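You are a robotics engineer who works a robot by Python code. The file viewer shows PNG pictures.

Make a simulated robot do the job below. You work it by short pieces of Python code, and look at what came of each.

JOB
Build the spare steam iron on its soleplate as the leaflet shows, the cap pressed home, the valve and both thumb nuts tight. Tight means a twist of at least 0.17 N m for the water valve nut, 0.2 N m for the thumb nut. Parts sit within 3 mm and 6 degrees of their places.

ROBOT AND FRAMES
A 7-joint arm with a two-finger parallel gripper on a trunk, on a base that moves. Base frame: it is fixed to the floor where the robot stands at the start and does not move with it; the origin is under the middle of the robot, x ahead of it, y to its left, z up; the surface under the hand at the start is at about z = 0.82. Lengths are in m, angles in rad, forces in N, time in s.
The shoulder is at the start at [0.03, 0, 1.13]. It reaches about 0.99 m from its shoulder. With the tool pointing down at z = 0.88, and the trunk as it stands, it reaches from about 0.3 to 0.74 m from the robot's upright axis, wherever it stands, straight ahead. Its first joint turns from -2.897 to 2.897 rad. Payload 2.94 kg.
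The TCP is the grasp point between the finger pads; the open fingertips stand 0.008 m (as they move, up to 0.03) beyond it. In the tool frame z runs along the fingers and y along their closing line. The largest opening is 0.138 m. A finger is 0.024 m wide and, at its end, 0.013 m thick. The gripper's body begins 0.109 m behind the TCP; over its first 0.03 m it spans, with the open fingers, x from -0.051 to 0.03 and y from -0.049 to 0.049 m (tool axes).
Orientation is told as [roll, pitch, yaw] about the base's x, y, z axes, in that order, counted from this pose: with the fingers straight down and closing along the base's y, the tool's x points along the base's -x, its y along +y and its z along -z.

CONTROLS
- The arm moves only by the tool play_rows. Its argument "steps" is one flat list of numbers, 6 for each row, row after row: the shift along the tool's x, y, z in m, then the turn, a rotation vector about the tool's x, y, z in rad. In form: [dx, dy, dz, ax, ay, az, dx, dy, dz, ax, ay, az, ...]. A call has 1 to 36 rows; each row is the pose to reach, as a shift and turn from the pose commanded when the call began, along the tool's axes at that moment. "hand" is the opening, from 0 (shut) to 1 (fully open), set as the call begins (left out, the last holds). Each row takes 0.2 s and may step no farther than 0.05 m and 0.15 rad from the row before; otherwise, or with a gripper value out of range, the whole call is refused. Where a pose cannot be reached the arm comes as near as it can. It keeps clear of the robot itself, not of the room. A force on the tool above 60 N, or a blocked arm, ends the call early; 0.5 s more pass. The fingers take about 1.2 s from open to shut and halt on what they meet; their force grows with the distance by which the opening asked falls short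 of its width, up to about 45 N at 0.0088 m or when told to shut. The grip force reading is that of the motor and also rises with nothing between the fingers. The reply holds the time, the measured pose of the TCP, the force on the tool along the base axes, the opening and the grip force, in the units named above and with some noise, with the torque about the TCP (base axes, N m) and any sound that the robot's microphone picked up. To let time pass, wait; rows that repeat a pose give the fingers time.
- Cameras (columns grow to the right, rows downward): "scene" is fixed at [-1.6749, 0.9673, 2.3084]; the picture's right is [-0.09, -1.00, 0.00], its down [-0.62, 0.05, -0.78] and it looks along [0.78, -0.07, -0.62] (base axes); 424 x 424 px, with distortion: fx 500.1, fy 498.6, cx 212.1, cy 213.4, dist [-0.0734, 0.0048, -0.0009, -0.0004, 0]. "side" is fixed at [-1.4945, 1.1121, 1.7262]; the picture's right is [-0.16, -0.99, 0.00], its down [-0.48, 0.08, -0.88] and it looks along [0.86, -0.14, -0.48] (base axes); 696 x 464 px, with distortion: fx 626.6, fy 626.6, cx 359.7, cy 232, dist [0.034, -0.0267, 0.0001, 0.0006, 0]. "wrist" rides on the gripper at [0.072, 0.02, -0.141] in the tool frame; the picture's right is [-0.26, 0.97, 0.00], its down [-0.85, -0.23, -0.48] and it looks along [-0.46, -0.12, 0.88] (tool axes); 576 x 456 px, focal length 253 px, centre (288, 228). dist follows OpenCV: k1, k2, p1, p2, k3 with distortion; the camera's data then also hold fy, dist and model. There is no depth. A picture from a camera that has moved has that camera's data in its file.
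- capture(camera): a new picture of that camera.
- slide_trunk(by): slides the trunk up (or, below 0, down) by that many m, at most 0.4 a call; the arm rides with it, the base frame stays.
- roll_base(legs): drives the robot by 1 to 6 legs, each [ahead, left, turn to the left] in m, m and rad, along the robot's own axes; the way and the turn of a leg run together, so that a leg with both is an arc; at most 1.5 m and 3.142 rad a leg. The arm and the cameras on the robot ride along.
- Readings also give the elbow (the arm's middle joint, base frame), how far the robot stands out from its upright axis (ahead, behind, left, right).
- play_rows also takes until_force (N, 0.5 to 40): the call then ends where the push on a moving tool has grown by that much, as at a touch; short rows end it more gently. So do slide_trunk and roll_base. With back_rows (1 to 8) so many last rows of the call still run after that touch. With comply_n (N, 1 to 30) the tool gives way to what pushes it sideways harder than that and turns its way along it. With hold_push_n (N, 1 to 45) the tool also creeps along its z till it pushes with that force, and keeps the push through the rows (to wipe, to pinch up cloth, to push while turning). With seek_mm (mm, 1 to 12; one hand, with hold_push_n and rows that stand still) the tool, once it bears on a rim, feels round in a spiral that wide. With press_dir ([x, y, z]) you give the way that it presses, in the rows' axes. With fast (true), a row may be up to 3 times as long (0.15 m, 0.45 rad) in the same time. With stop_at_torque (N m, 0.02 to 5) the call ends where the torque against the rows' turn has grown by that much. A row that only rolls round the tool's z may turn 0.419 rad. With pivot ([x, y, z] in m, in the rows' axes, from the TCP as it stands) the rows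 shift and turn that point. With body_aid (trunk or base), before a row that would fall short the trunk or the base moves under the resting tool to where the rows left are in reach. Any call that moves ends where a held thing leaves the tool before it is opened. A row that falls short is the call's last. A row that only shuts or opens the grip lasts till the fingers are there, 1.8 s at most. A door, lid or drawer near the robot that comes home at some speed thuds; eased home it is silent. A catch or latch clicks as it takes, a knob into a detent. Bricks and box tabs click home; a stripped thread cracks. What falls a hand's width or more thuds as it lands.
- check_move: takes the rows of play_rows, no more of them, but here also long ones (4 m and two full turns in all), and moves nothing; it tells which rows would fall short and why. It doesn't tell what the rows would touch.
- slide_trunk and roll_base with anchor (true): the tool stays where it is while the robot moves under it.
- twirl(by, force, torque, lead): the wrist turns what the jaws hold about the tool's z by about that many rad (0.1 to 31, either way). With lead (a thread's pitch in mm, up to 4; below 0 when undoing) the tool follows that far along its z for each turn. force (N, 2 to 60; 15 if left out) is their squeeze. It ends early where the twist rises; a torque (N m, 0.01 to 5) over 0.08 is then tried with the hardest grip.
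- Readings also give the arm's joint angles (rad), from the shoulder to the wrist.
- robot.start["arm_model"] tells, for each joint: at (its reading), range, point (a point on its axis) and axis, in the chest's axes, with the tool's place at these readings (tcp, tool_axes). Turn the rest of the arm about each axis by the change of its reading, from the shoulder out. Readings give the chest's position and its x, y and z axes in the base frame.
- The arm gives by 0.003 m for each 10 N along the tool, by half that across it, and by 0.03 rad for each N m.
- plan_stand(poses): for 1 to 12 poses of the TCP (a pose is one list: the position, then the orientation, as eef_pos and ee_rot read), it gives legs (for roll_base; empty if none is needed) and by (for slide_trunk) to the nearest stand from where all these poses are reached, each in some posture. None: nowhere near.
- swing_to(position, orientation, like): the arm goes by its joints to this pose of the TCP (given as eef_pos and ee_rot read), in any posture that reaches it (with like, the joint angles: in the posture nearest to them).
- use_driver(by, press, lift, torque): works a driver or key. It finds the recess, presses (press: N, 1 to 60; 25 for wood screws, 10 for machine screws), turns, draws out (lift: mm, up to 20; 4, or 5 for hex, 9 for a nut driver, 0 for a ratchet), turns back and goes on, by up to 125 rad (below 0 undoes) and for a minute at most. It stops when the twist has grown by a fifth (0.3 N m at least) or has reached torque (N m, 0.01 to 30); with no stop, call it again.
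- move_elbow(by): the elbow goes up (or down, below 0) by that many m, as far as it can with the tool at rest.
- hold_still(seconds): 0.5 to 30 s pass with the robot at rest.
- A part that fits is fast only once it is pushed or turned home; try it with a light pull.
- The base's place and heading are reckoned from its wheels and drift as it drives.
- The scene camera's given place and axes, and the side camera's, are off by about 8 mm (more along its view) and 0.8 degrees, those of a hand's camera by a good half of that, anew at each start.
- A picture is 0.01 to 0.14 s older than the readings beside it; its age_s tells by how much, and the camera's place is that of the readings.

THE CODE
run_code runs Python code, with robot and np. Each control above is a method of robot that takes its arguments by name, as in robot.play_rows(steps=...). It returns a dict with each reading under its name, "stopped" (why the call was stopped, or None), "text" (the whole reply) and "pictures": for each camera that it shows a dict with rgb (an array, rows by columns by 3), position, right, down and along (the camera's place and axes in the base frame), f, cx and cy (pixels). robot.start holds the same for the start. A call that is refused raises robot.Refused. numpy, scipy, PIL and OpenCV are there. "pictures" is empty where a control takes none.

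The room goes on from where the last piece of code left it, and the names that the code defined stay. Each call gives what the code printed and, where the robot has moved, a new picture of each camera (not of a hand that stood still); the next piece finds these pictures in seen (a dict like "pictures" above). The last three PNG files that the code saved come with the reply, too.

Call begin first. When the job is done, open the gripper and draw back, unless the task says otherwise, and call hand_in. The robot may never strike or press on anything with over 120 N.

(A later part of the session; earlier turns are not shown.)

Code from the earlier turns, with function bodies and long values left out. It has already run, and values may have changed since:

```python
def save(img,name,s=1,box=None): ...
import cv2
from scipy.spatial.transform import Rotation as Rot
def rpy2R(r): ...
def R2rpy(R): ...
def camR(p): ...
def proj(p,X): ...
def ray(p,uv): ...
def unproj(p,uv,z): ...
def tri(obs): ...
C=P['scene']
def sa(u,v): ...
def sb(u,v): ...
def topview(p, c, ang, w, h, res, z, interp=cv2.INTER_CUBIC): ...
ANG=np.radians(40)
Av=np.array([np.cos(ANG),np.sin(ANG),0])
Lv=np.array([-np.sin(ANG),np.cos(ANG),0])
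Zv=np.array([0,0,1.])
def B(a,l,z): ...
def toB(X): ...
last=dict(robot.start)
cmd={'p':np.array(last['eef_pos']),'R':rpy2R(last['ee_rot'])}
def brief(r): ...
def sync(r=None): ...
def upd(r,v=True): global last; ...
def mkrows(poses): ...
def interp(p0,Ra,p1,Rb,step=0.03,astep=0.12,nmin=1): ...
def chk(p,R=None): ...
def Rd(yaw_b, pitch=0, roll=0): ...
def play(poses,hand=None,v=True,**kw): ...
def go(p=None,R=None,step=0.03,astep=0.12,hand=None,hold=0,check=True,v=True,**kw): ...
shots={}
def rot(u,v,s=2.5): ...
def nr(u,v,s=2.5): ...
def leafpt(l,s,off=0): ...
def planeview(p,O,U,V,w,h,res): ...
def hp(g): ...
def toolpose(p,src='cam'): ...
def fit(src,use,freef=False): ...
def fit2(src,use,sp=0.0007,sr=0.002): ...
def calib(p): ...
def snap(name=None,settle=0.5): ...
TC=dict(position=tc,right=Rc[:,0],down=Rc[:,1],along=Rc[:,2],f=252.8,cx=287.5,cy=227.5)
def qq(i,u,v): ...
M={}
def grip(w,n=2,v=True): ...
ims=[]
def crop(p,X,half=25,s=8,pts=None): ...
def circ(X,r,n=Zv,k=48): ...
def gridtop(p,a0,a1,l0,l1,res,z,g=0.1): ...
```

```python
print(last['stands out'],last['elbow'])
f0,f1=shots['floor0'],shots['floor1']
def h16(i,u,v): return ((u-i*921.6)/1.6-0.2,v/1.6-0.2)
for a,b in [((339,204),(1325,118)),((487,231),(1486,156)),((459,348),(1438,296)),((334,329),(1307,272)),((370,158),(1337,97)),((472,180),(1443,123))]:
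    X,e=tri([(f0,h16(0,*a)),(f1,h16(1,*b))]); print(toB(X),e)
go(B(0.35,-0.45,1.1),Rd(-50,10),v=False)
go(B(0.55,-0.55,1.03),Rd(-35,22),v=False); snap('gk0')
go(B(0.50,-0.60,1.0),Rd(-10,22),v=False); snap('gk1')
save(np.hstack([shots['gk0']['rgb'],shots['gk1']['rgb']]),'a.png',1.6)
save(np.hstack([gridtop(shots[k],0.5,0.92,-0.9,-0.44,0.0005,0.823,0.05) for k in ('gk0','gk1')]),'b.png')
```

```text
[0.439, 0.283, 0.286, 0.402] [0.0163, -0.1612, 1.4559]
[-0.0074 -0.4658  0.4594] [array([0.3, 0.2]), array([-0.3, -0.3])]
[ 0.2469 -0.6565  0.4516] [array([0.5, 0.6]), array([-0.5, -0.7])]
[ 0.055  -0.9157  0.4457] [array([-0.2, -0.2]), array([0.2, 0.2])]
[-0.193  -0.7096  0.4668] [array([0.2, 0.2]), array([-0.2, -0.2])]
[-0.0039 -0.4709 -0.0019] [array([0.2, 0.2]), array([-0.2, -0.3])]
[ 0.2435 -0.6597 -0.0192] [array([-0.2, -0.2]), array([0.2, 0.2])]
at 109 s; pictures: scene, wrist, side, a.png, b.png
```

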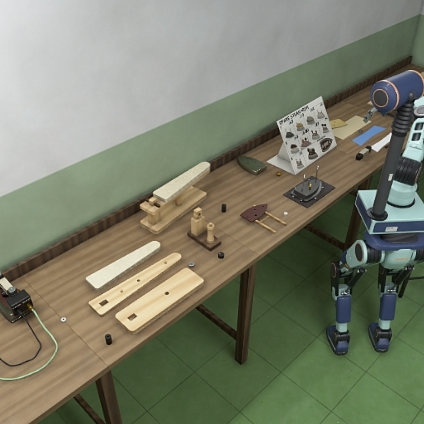

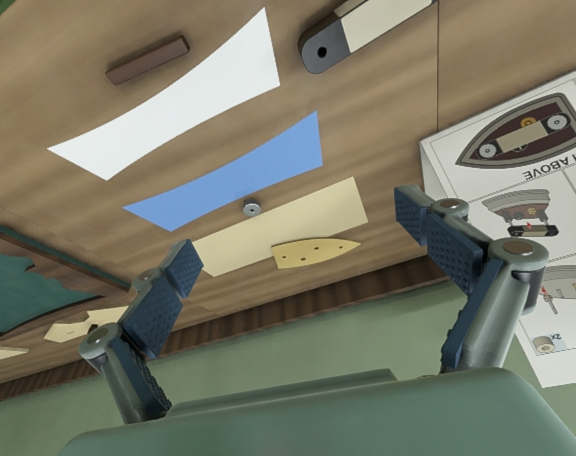

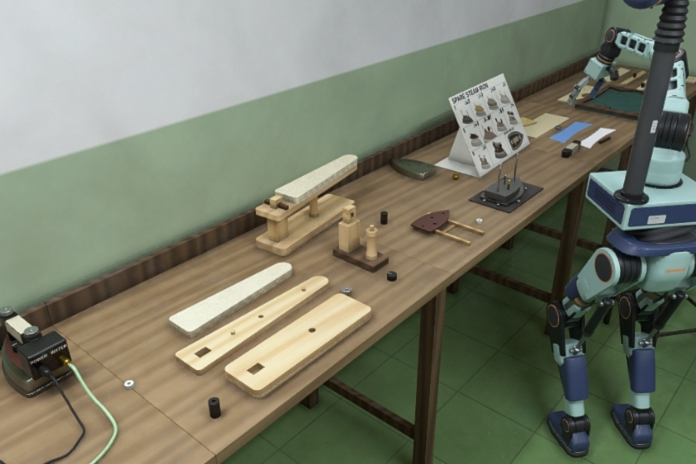

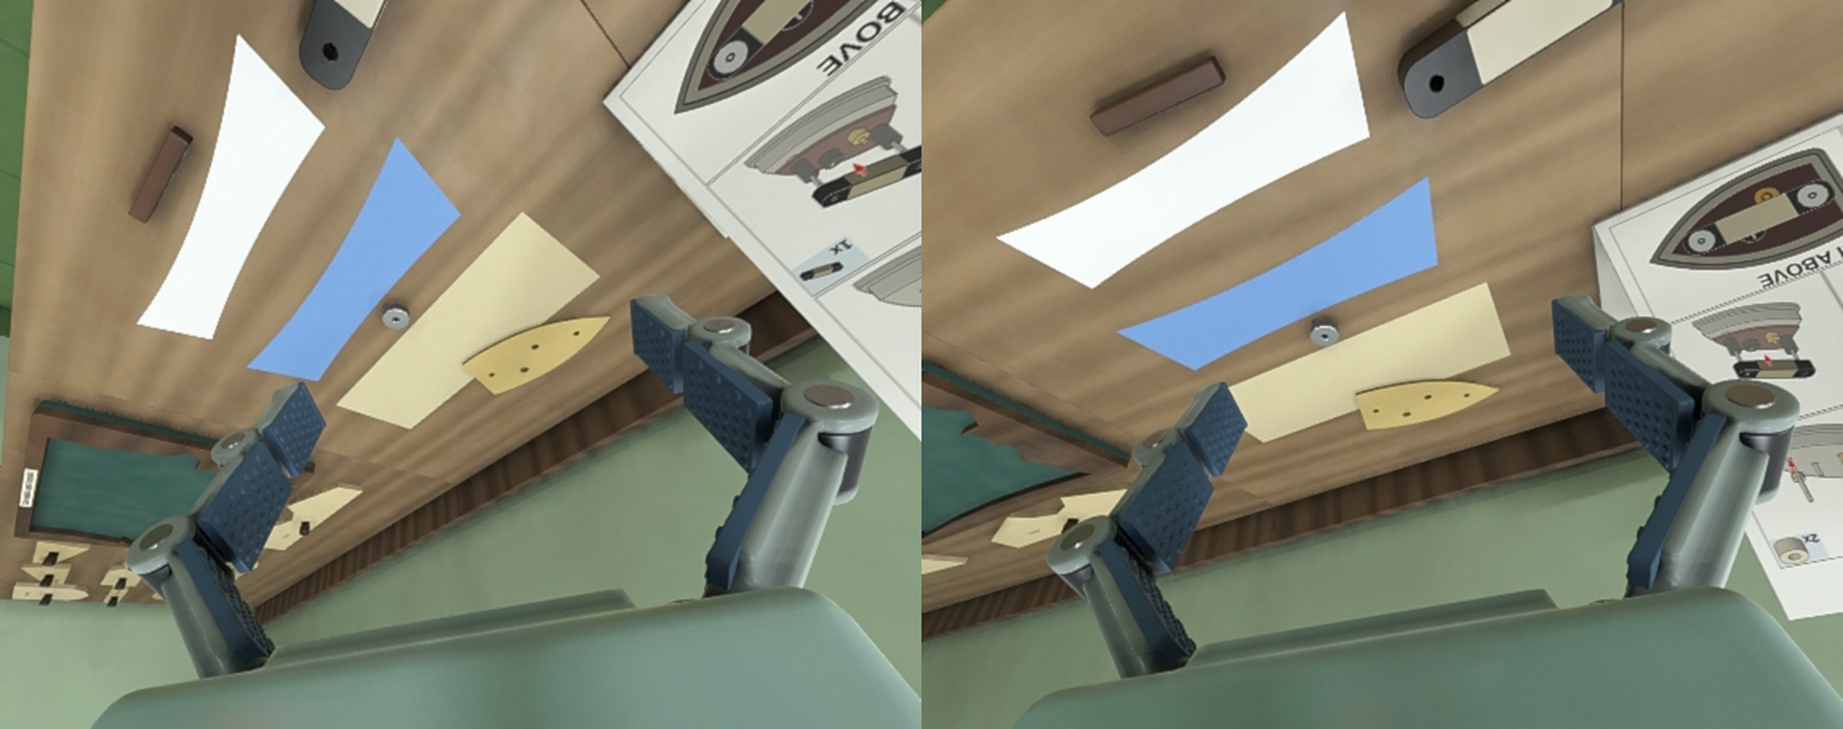

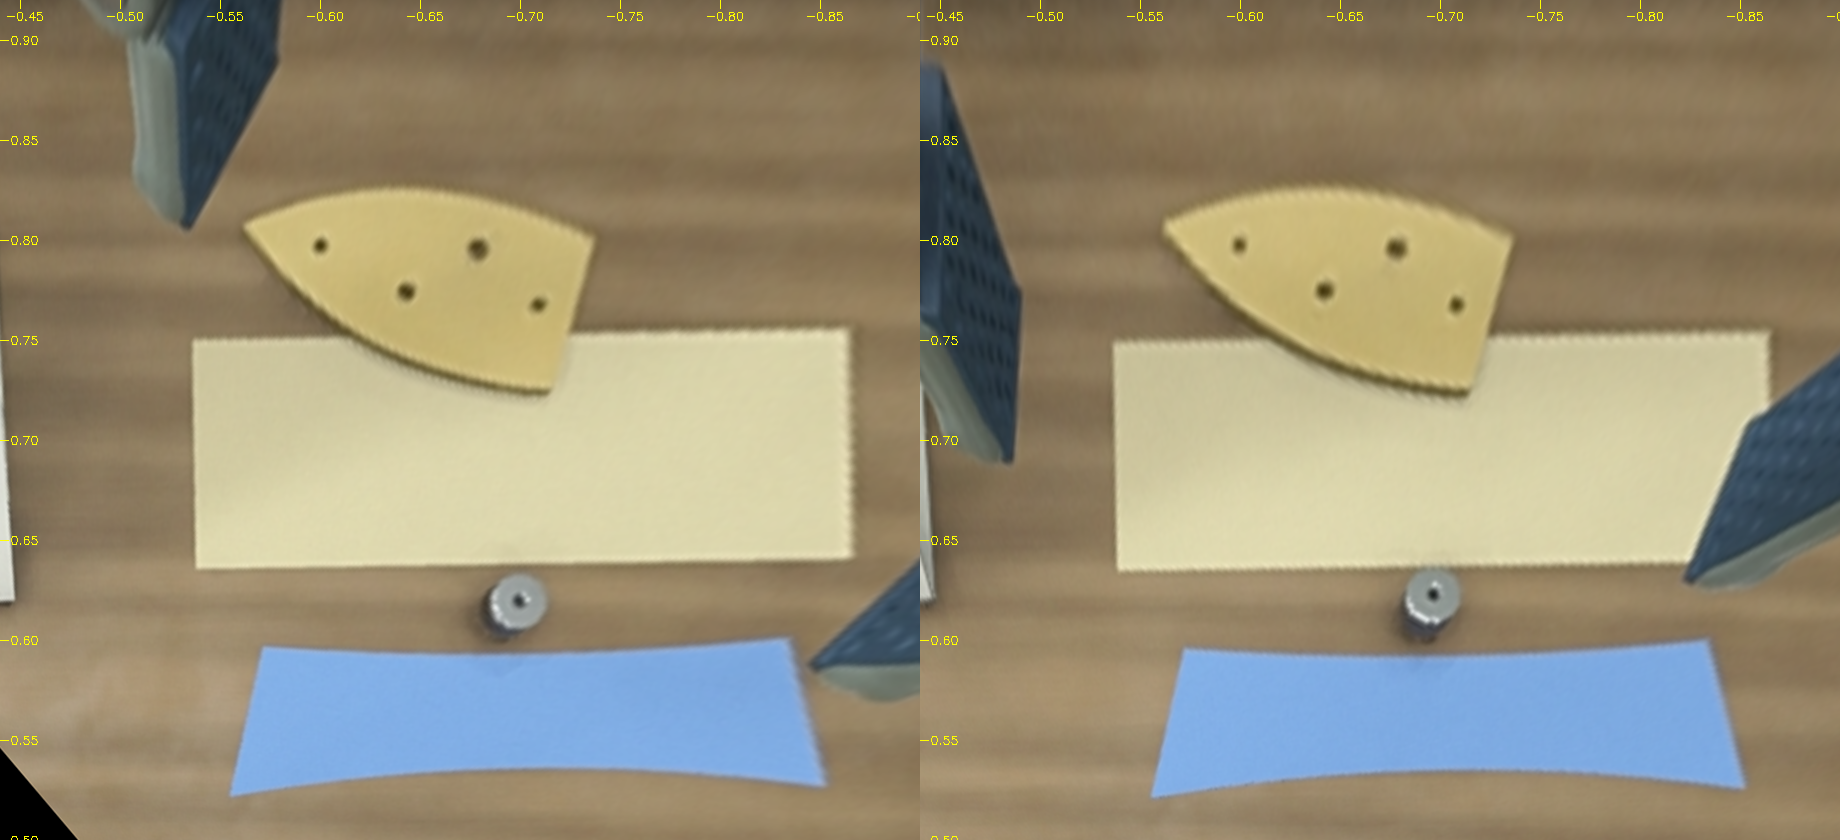

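```python
go(B(0.42,-0.35,1.12),Rd(-60,0),v=False)
def baseB(): 
    x,y,h=last['robot x, y, heading']; return toB([x,y,0])[:2],np.degrees(h-ANG)
def roll(da,dl,turn=0,v=True,**kw):
    x,y,h=last['robot x, y, heading']; d=B(da,dl,0); c,s=np.cos(h),np.sin(h)
    t0=last['time']
    r=robot.roll_base(legs=[[float(c*d[0]+s*d[1]),float(-s*d[0]+c*d[1]),float(np.radians(turn))]],**kw); upd(r,False)
    x2,y2,h2=r['robot x, y, heading']
    if not kw.get('anchor'):
        Rz=Rot.from_euler('z',h2-h).as_matrix()
        cmd['p']=Rz@(cmd['p']-np.array([x,y,0]))+np.array([x2,y2,0]); cmd['R']=Rz@cmd['R']
    if v: print('dt %.2f'%(r['time']-t0),baseB(),'cmd err',cmd['p']-np.array(r['eef_pos'])); brief(r)
    return r
r=roll(-0.04,0)
r=roll(0,-0.04)
r=roll(0,-0.04)
```

```text
dt 1.10 (array([-0.0386, -0.003 ]), np.float64(-40.0)) cmd err [-0.0007  0.002  -0.0008]
t=112.4 B [ 0.3813 -0.3528  1.1208] rpy [ 0.002  0.003 -0.347] F [0.4, -0.4, -0.5] M [-0.01, 0.01, -0.01] gap 0.1381 gf 0.0 stop: None
dt 1.10 (array([-0.0367, -0.0414]), np.float64(-40.05729577951308)) cmd err [ 0.0023  0.0025 -0.001 ]
t=113.5 B [ 0.3803 -0.3901  1.121 ] rpy [ 0.002  0.003 -0.347] F [0.7, 0.3, -0.5] M [0.03, 0.01, 0.0] gap 0.1381 gf 0.1 stop: None
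dt 1.20 (array([-0.0435, -0.0791]), np.float64(-40.0)) cmd err [-0.004   0.0019 -0.0005]
t=114.7 B [ 0.379  -0.4311  1.1205] rpy [ 0.002  0.003 -0.347] F [0.3, 0.7, -0.5] M [0.03, 0.03, -0.03] gap 0.1381 gf 0.1 stop: None
at 115 s; pictures: scene, wrist, side
```

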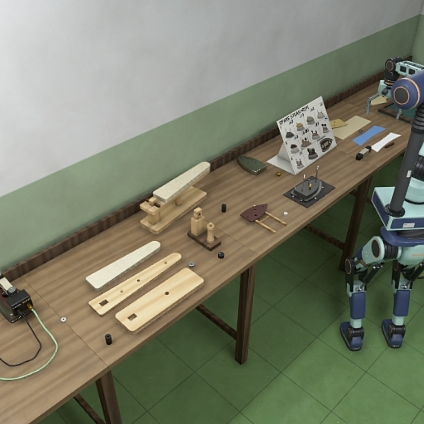

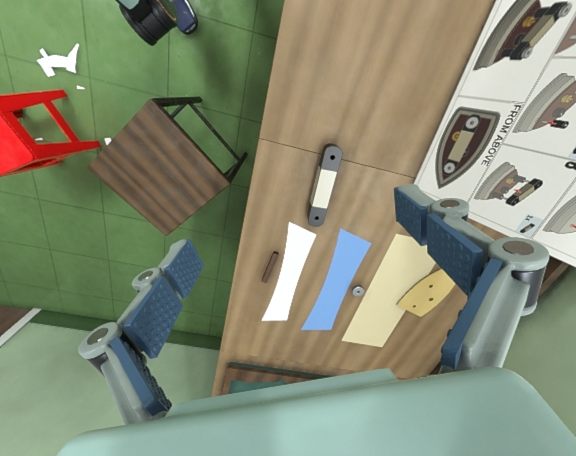

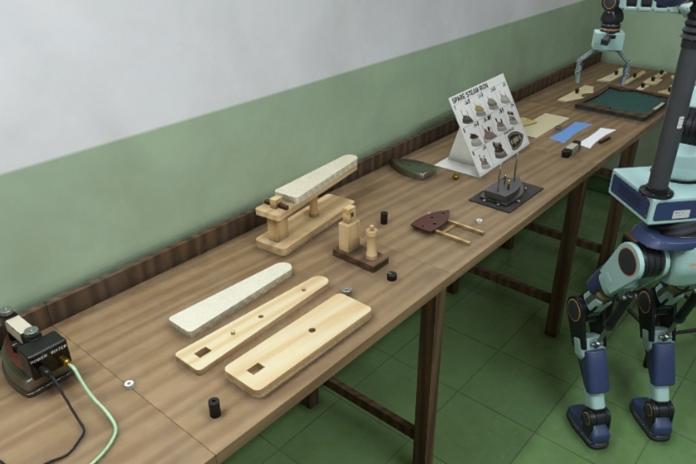

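```python
def baseB(): 
    c=np.array(last['chest position']); return toB(c)[:2],np.degrees(last['robot x, y, heading'][2]-ANG)
def roll(da,dl,turn=0,v=True,**kw):
    h=last['robot x, y, heading'][2]; d=B(da,dl,0); c,s=np.cos(h),np.sin(h)
    t0=last['time']; c0=np.array(last['chest position']); A0=np.array(last['chest axes']).T
    r=robot.roll_base(legs=[[float(c*d[0]+s*d[1]),float(-s*d[0]+c*d[1]),float(np.radians(turn))]],**kw); upd(r,False)
    c1=np.array(r['chest position']); A1=np.array(r['chest axes']).T
    if not kw.get('anchor'):
        Rz=Rot.from_matrix(A1@A0.T).as_matrix()
        cmd['p']=Rz@(cmd['p']-c0)+c1; cmd['R']=Rz@cmd['R']
    r['dt']=r['time']-t0
    if v: print('dt %.2f'%r['dt'],baseB(),'cmd err',cmd['p']-np.array(r['eef_pos'])); brief(r)
    return r
sync(); print(baseB(),last['chest axes'])
for da,dl in [(0,-0.04),(0.04,0),(0,-0.04),(0.04,0)]:
    r=roll(da,dl)
    if r['dt']>1.5 or r['stopped']: break
```

```text
(array([-0.0384, -0.08  ]), np.float64(-40.0)) [[1.0, -0.0009, -0.0001], [0.0009, 1.0, 0.0001], [0.0001, -0.0001, 1.0]]
dt 1.10 (array([-0.0392, -0.1195]), np.float64(-39.94270422048692)) cmd err [-0.0015 -0.0018 -0.0004]
t=115.8 B [ 0.3811 -0.4694  1.1214] rpy [ 0.005  0.004 -0.347] F [0.0, 0.2, 0.2] M [0.0, -0.01, -0.01] gap 0.1381 gf 0.2 stop: None
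dt 1.20 (array([-0.0013, -0.1204]), np.float64(-40.0)) cmd err [-0.0016 -0.002  -0.0006]
t=117.0 B [ 0.4193 -0.4702  1.1213] rpy [ 0.005  0.004 -0.347] F [0.3, 0.1, -1.2] M [-0.01, 0.03, 0.01] gap 0.1381 gf 0.1 stop: None
dt 1.10 (array([-0.0004, -0.1612]), np.float64(-39.82811266146075)) cmd err [ 0.0004 -0.0006 -0.0003]
t=118.1 B [ 0.4183 -0.51    1.122 ] rpy [ 0.005  0.004 -0.346] F [0.1, 0.4, 0.6] M [-0.01, 0.02, 0.01] gap 0.1381 gf 0.0 stop: None
dt 1.10 (array([ 0.0404, -0.1601]), np.float64(-39.82811266146075)) cmd err [-0.001   0.0003 -0.0007]
t=119.2 B [ 0.4601 -0.51    1.122 ] rpy [ 0.005  0.005 -0.343] F [-0.3, -0.1, 0.5] M [0.01, 0.02, -0.01] gap 0.1381 gf 0.1 stop: None
at 119 s; pictures: scene, wrist, side
```

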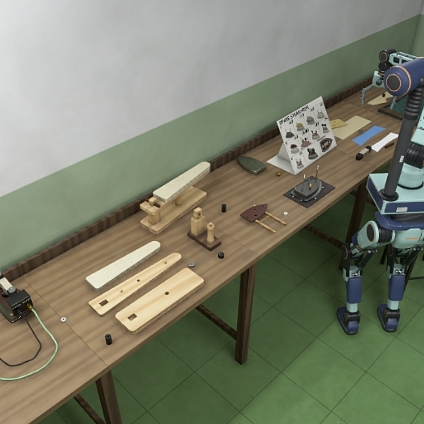

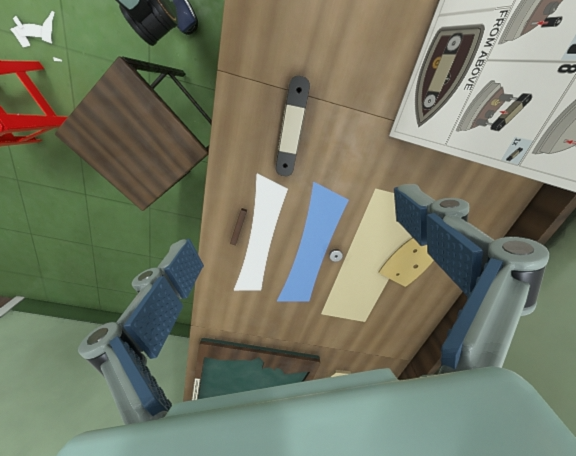

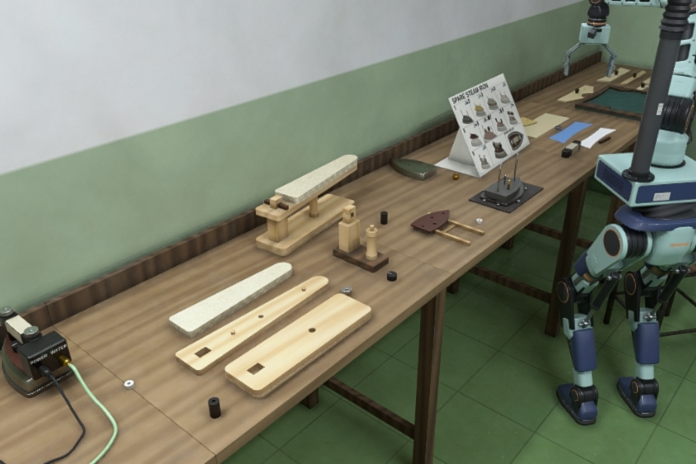

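```python
go(B(0.15,-0.60,1.2),Rd(-110,0),v=False)
go(B(0.10,-0.62,1.2),Rd(-110,-30),v=False); snap('legs0')
go(B(0.28,-0.52,1.2),Rd(-70,-25),v=False); snap('legs1')
save(np.hstack([shots['legs0']['rgb'],shots['legs1']['rgb']]),'a.png',1.6)
save(np.hstack([gridtop(shots[k],-0.3,0.6,-0.9,0.2,0.0012,0.46,0.1) for k in ('legs0','legs1')]),'b.png')
ps=robot.capture(camera='side')['pictures']['side']
save(ps['rgb'],'c.png',3.5,(480,130,696,464))
```

```text
at 126 s; pictures: scene, wrist, side, a.png, b.png, c.png
```

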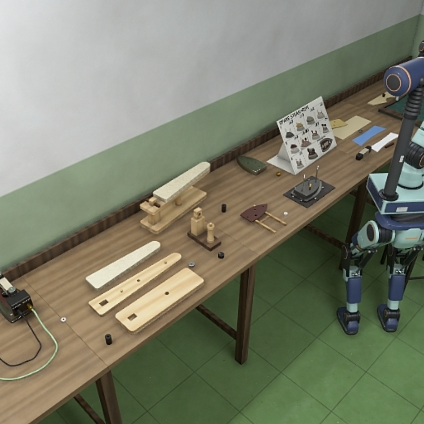

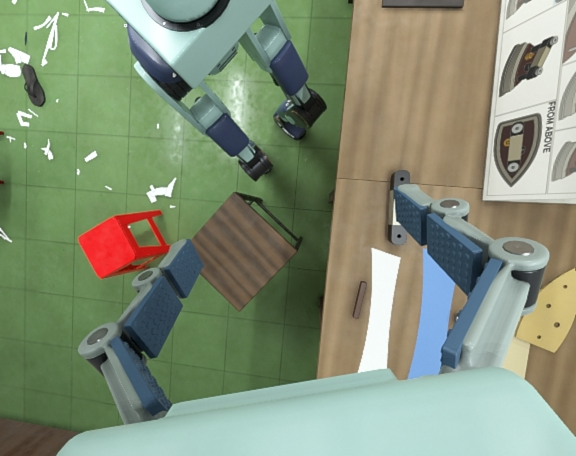

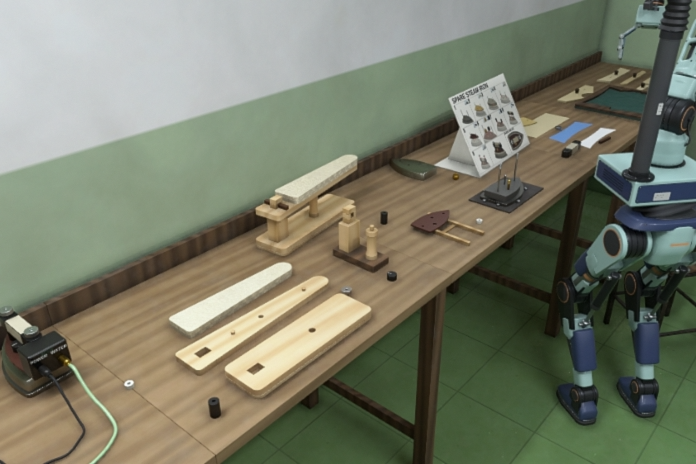

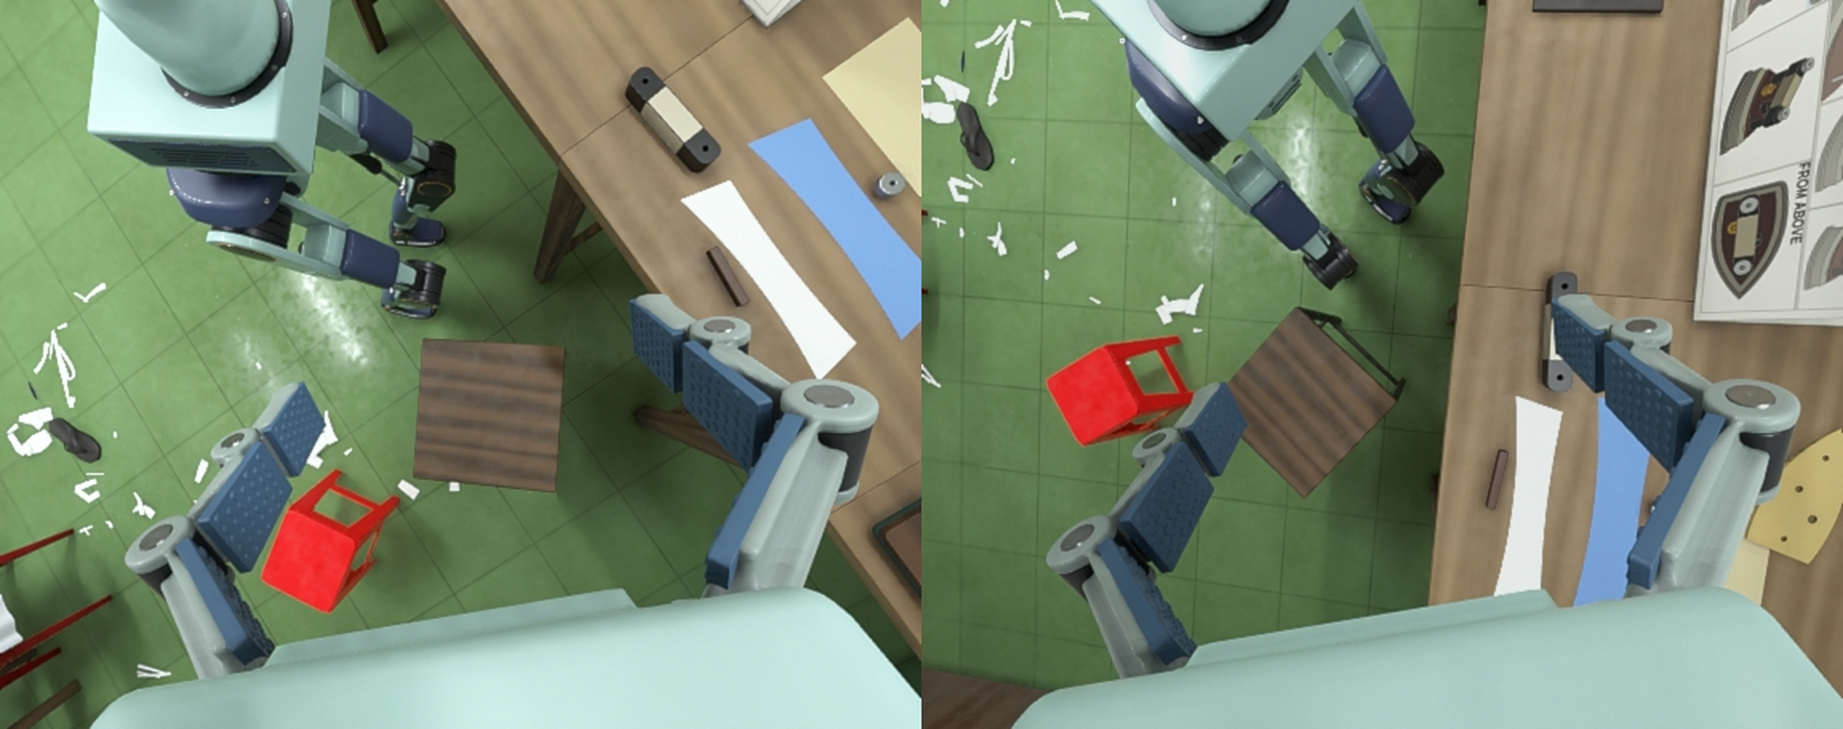

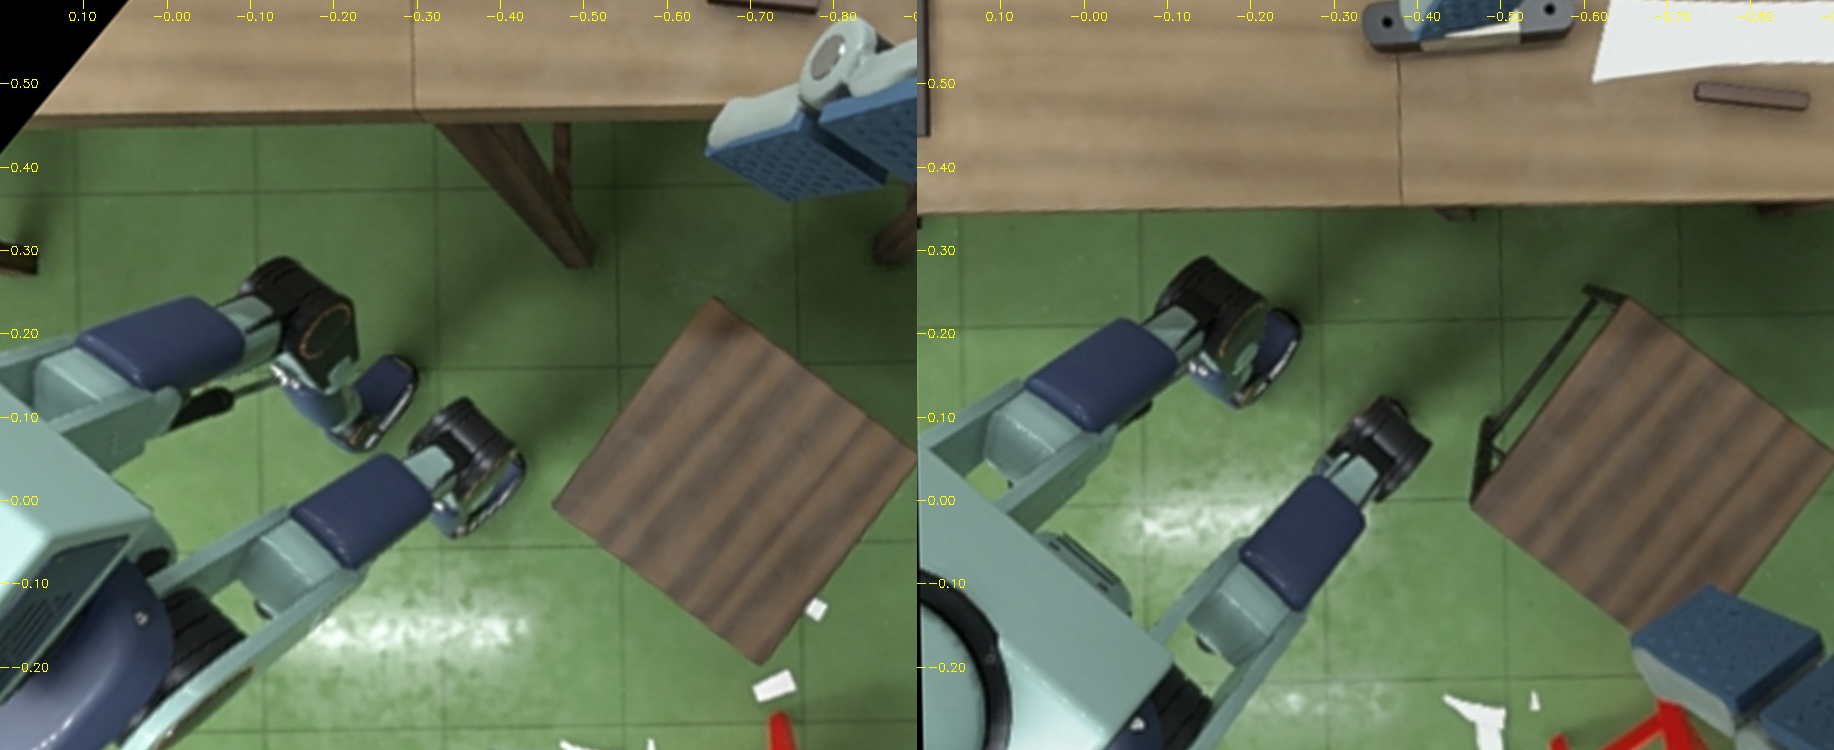

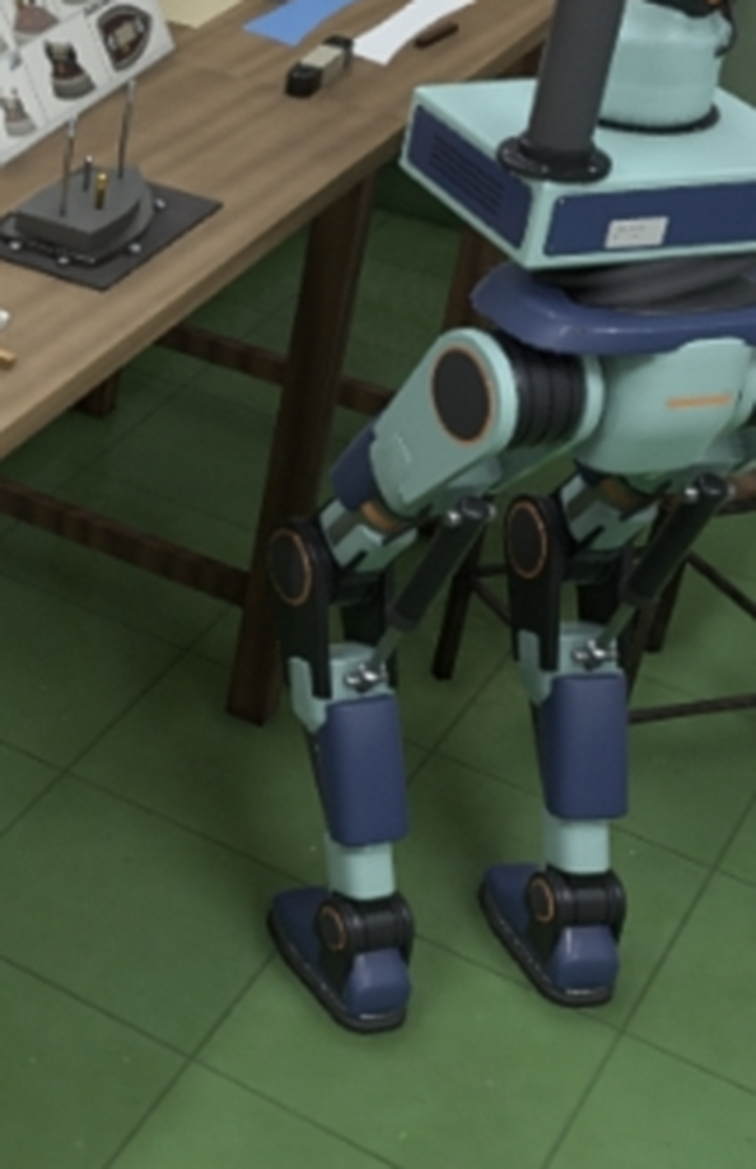

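```python
go(B(0.45,-0.25,1.05),Rd(-20,0),v=False)
def force(t=0.5):
    r=upd(robot.hold_still(seconds=t),False); return np.array(r['mean force'])
def tpose():
    p=snap(settle=0); return p['tp'],p['tR']
def touch(dist,f=3,step=0.001,d=None,v=True):
    d=-Zv if d is None else d
    p0=cmd['p'].copy();R=cmd['R'].copy()
    ps=interp(p0,R,p0+d*dist,R,step)
    r=play(ps,until_force=f,v=v); return r
go(B(0.45,-0.25,0.862),hand=0.03/0.138,v=False)
r=touch(0.02); print(force(),toB(tpose()[0]),toB(last['eef_pos']))
go(cmd['p']+0.01*Zv,Rd(-20),v=False); grip(0.09,v=False)
r=touch(0.025); print(force(),toB(tpose()[0]),toB(last['eef_pos']))
go(cmd['p']+0.005*Zv,Rd(-20),v=False); grip(0.11,v=False)
r=touch(0.025); print(force(),toB(tpose()[0]),toB(last['eef_pos']))
go(cmd['p']+0.08*Zv,Rd(-20))
```

```text
t=134.8 B [ 0.4531 -0.2499  0.8494] rpy [-0.002  0.002  0.344] F [0.2, -0.5, 1.0] M [0.03, -0.02, 0.04] gap 0.0299 gf 0.0 stop: stopped in row 16: the force on the tool changed by as much as was asked; the commanded pose now lies on the row's line, as far along as the tool got
   > joints allow a turn about the tool's z of: [3.84, -4.189]
   > stopped in row 16: the force on the tool changed by as much as was asked; the commanded pose now lies on the row's line, as far along as the tool got
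[0.33 0.15 0.3 ] [ 0.451  -0.2495  0.8483] [ 0.4531 -0.2499  0.8494]
t=141.3 B [ 0.4517 -0.2499  0.8458] rpy [0.007 0.    0.352] F [-0.1, 0.3, 0.5] M [-0.08, 0.03, -0.01] gap 0.0899 gf 0.2 stop: stopped in row 19: the force on the tool changed by as much as was asked; the commanded pose now lies on the row's line, as far along as the tool got
   > joints allow a turn about the tool's z of: [3.84, -4.189]
   > stopped in row 19: the force on the tool changed by as much as was asked; the commanded pose now lies on the row's line, as far along as the tool got
[0.06 0.25 0.99] [ 0.4511 -0.2506  0.8453] [ 0.4517 -0.2499  0.8458]
t=146.3 B [ 0.4527 -0.2493  0.8401] rpy [-0.001  0.003  0.354] F [0.5, -0.5, 2.1] M [0.05, -0.02, -0.02] gap 0.11 gf 0.3 stop: stopped in row 13: the force on the tool changed by as much as was asked; the commanded pose now lies on the row's line, as far along as the tool got
   > joints allow a turn about the tool's z of: [3.84, -4.189]
   > stopped in row 13: the force on the tool changed by as much as was asked; the commanded pose now lies on the row's line, as far along as the tool got
[-0.18 -0.4   0.46] [ 0.4524 -0.2493  0.8397] [ 0.4512 -0.2492  0.8405]
t=147.8 B [ 0.452  -0.2476  0.9195] rpy [-0.005 -0.01   0.344] F [0.5, -0.1, -0.3] M [-0.03, 0.0, 0.0] gap 0.11 gf 0.1 stop: None
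   > joints allow a turn about the tool's z of: [3.84, -4.189]
at 148 s; pictures: scene, wrist, side
```

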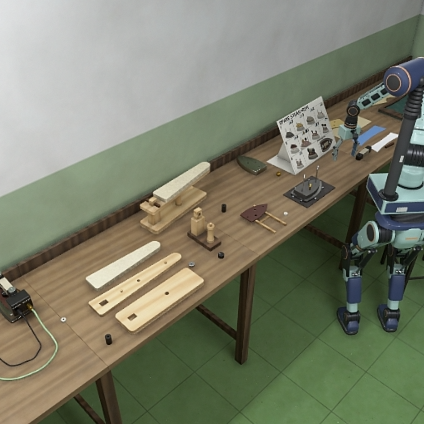

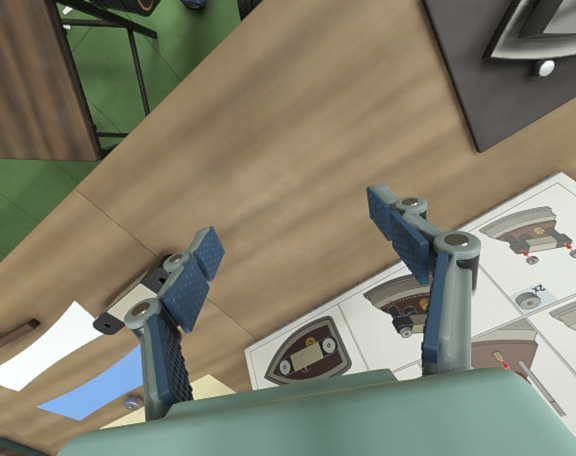

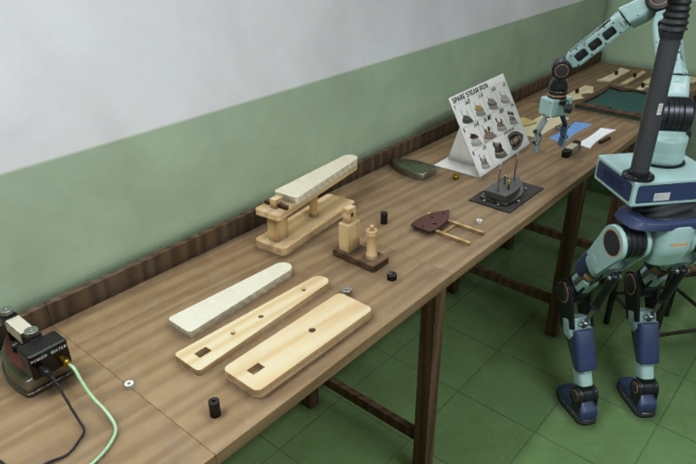

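```python
ZT=0.820
def tipz(g): return 0.030-0.075+np.sqrt(0.075**2-(g/2-0.016)**2)
def fix():
    tp,tR=tpose(); Re=rpy2R(last['ee_rot'])
    cmd['p']=0.7*tp+0.3*np.array(last['eef_pos']); cmd['R']=Rot.from_matrix([tR,tR,Re]).mean().as_matrix()
def touch(dist,f=3,step=0.001,d=None,v=True):
    d=-Zv if d is None else d
    p0=cmd['p'].copy();R=cmd['R'].copy(); m0=tpose()[0]
    r=play(interp(p0,R,p0+d*dist,R,step),until_force=f,v=False) if False else None
    ps=interp(p0,R,p0+d*dist,R,step)
    for i in range(0,len(ps),36):
        ch=ps[i:i+36]; r=upd(robot.play_rows(steps=mkrows(ch),until_force=f),False)
        if r['stopped']:
            m1=tpose()[0]; cmd['p']=p0+d*((m1-m0)@d); cmd['R']=R
            if v: print('TOUCH',r['stopped'][:40],'at',toB(m1),'F',r['wrist_force'],'M',r['moment'],'gap',r['finger_gap'],[l for l in r['text'].split('\n') if 'sound' in l or 'hear' in l])
            return r
        cmd['p']=ch[-1][0].copy()
    if v: print('no touch, at',toB(tpose()[0]),'F',r['wrist_force'],'M',r['moment'],'gap',r['finger_gap'],[l for l in r['text'].split('\n') if 'sound' in l or 'hear' in l])
    return r
force(); fix()
nutp=B(0.612,-0.692,ZT)
for t in (5,10,15,20):
    R=Rd(-43,t); print(t,chk(nutp+0.004*Zv-R[:,2]*0.028,R)[:150])
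R=Rd(-43,18)
go(B(0.45,-0.35,1.0),Rd(-43,0),hand=0.06/0.138,v=False)
go(nutp-R[:,2]*0.10,R,v=False); snap('n2a')
go(nutp-R[:,2]*0.06,R,v=False); snap('n2b')
save(np.hstack([shots['n2a']['rgb'],shots['n2b']['rgb']]),'a.png',1.6)
save(np.hstack([crop(shots[k],nutp+0.005*Zv,35,10,[nutp]) for k in ('n2a','n2b')]),'b.png')
```

```text
5 would fall short: row 1 (row 1: the arm is stretched; short by 0.013 m and 0.017 rad; no clear posture reaches the last pose from here; it does with t
10 every row is in reach
15 every row is in reach
20 every row is in reach
at 155 s; pictures: scene, wrist, side, a.png, b.png
```

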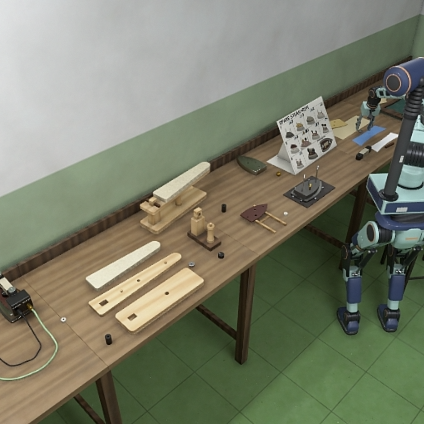

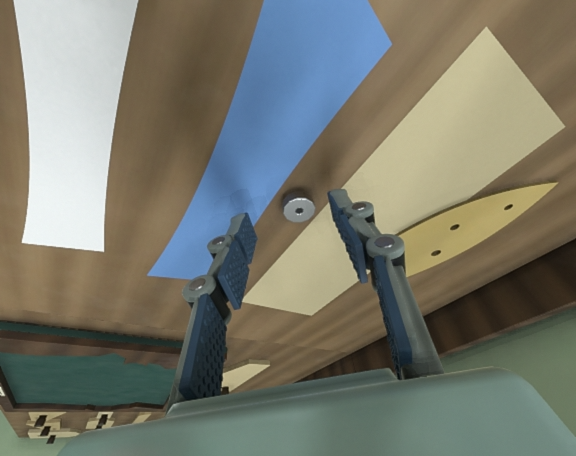

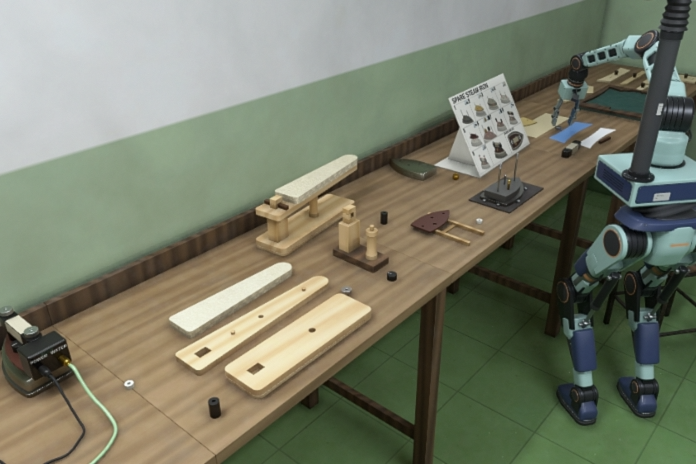

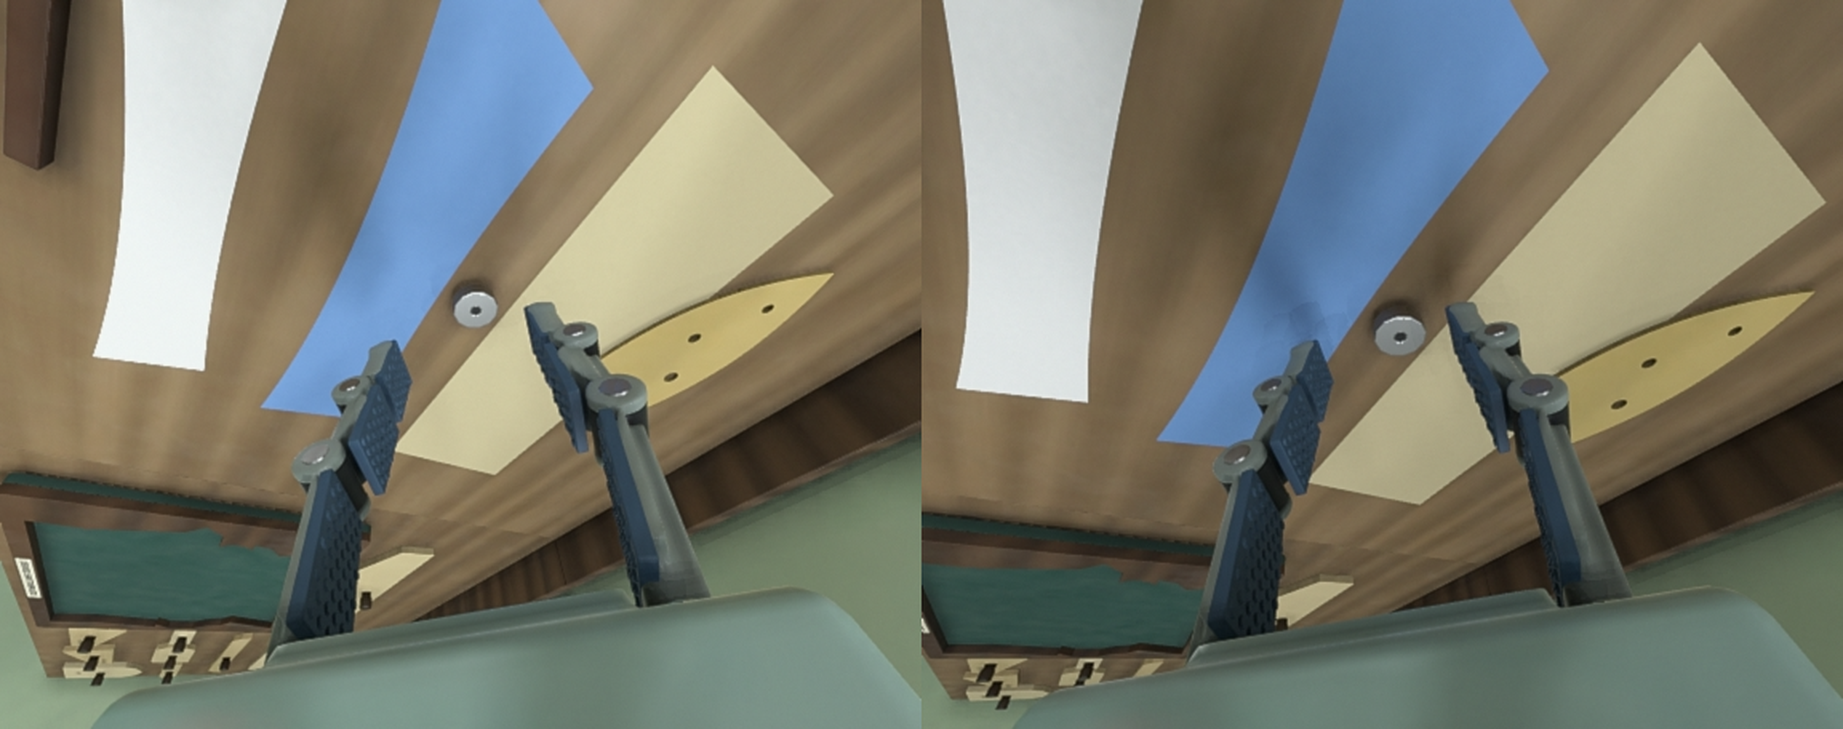

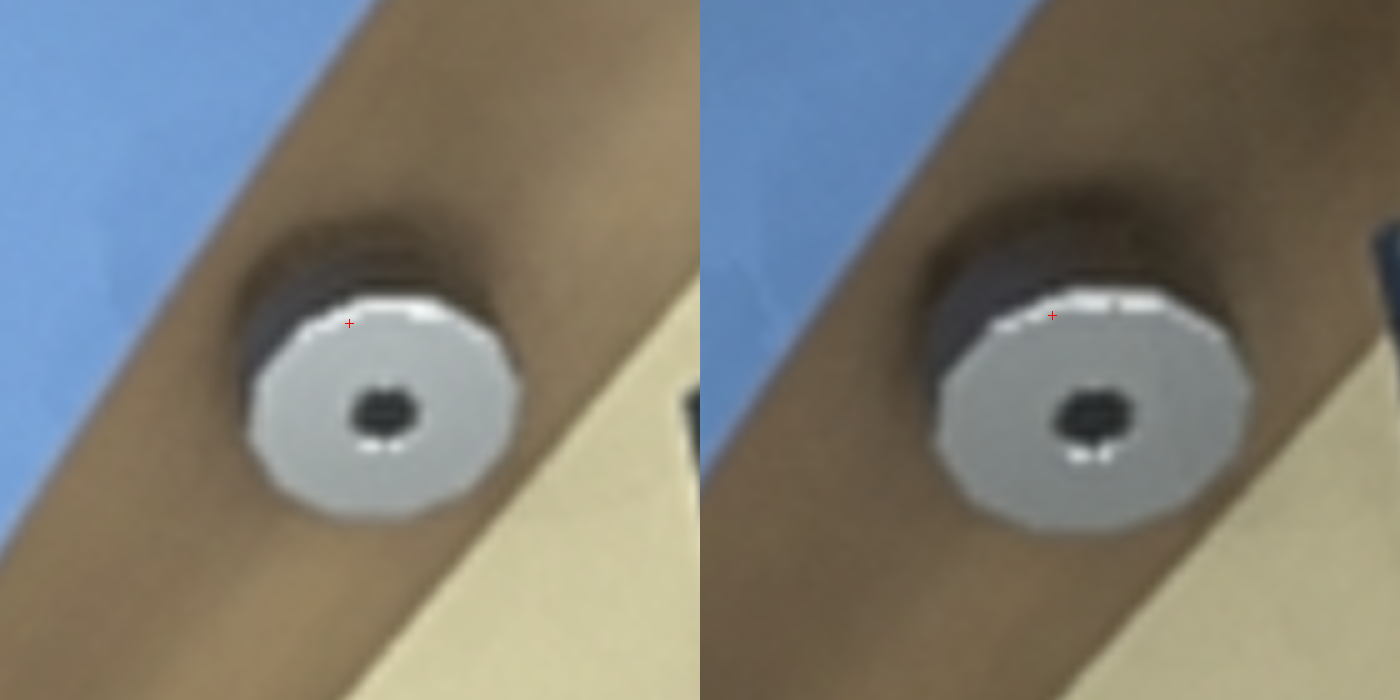

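```python
def uncrop(p,X,half,s,uv):
    c=proj(p,X); u0,v0=int(round(c[0]))-half,int(round(c[1]))-half
    return ((uv[0]+0.5)/s+u0-0.5,(uv[1]+0.5)/s+v0-0.5)
X0=nutp+0.005*Zv
for k,uv in (('n2a',(385,413)),('n2b',(393,415))):
    p=shots[k]; X=unproj(p,uncrop(p,X0,35,10,uv),ZT+0.0105); print(toB(X))
nut2=X.copy()
save(np.hstack([crop(shots[k],X0,35,10,[circ(X,0.013),circ(X-0.0105*Zv,0.013)]) for k in ('n2a','n2b')]),'b.png')
R=Rd(-43,14)
tgt=np.array([X[0],X[1],ZT+0.0045])-R[:,2]*0.029
go(tgt+0.012*Zv,R,hand=0.045/0.138,v=False); force(); fix()
go(tgt+0.006*Zv,R,v=False)
touch(0.006); p=snap()
save(crop(p,X0,60,8,[circ(X,0.013)]),'a.png')
```

```text
[ 0.6159 -0.6935  0.8305]
[ 0.6152 -0.6927  0.8305]
no touch, at [ 0.6094 -0.6888  0.854 ] F [0.2, 0.2, 0.2] M [0.01, 0.0, 0.0] gap 0.0445 []
at 159 s; pictures: scene, wrist, side, b.png, a.png
```

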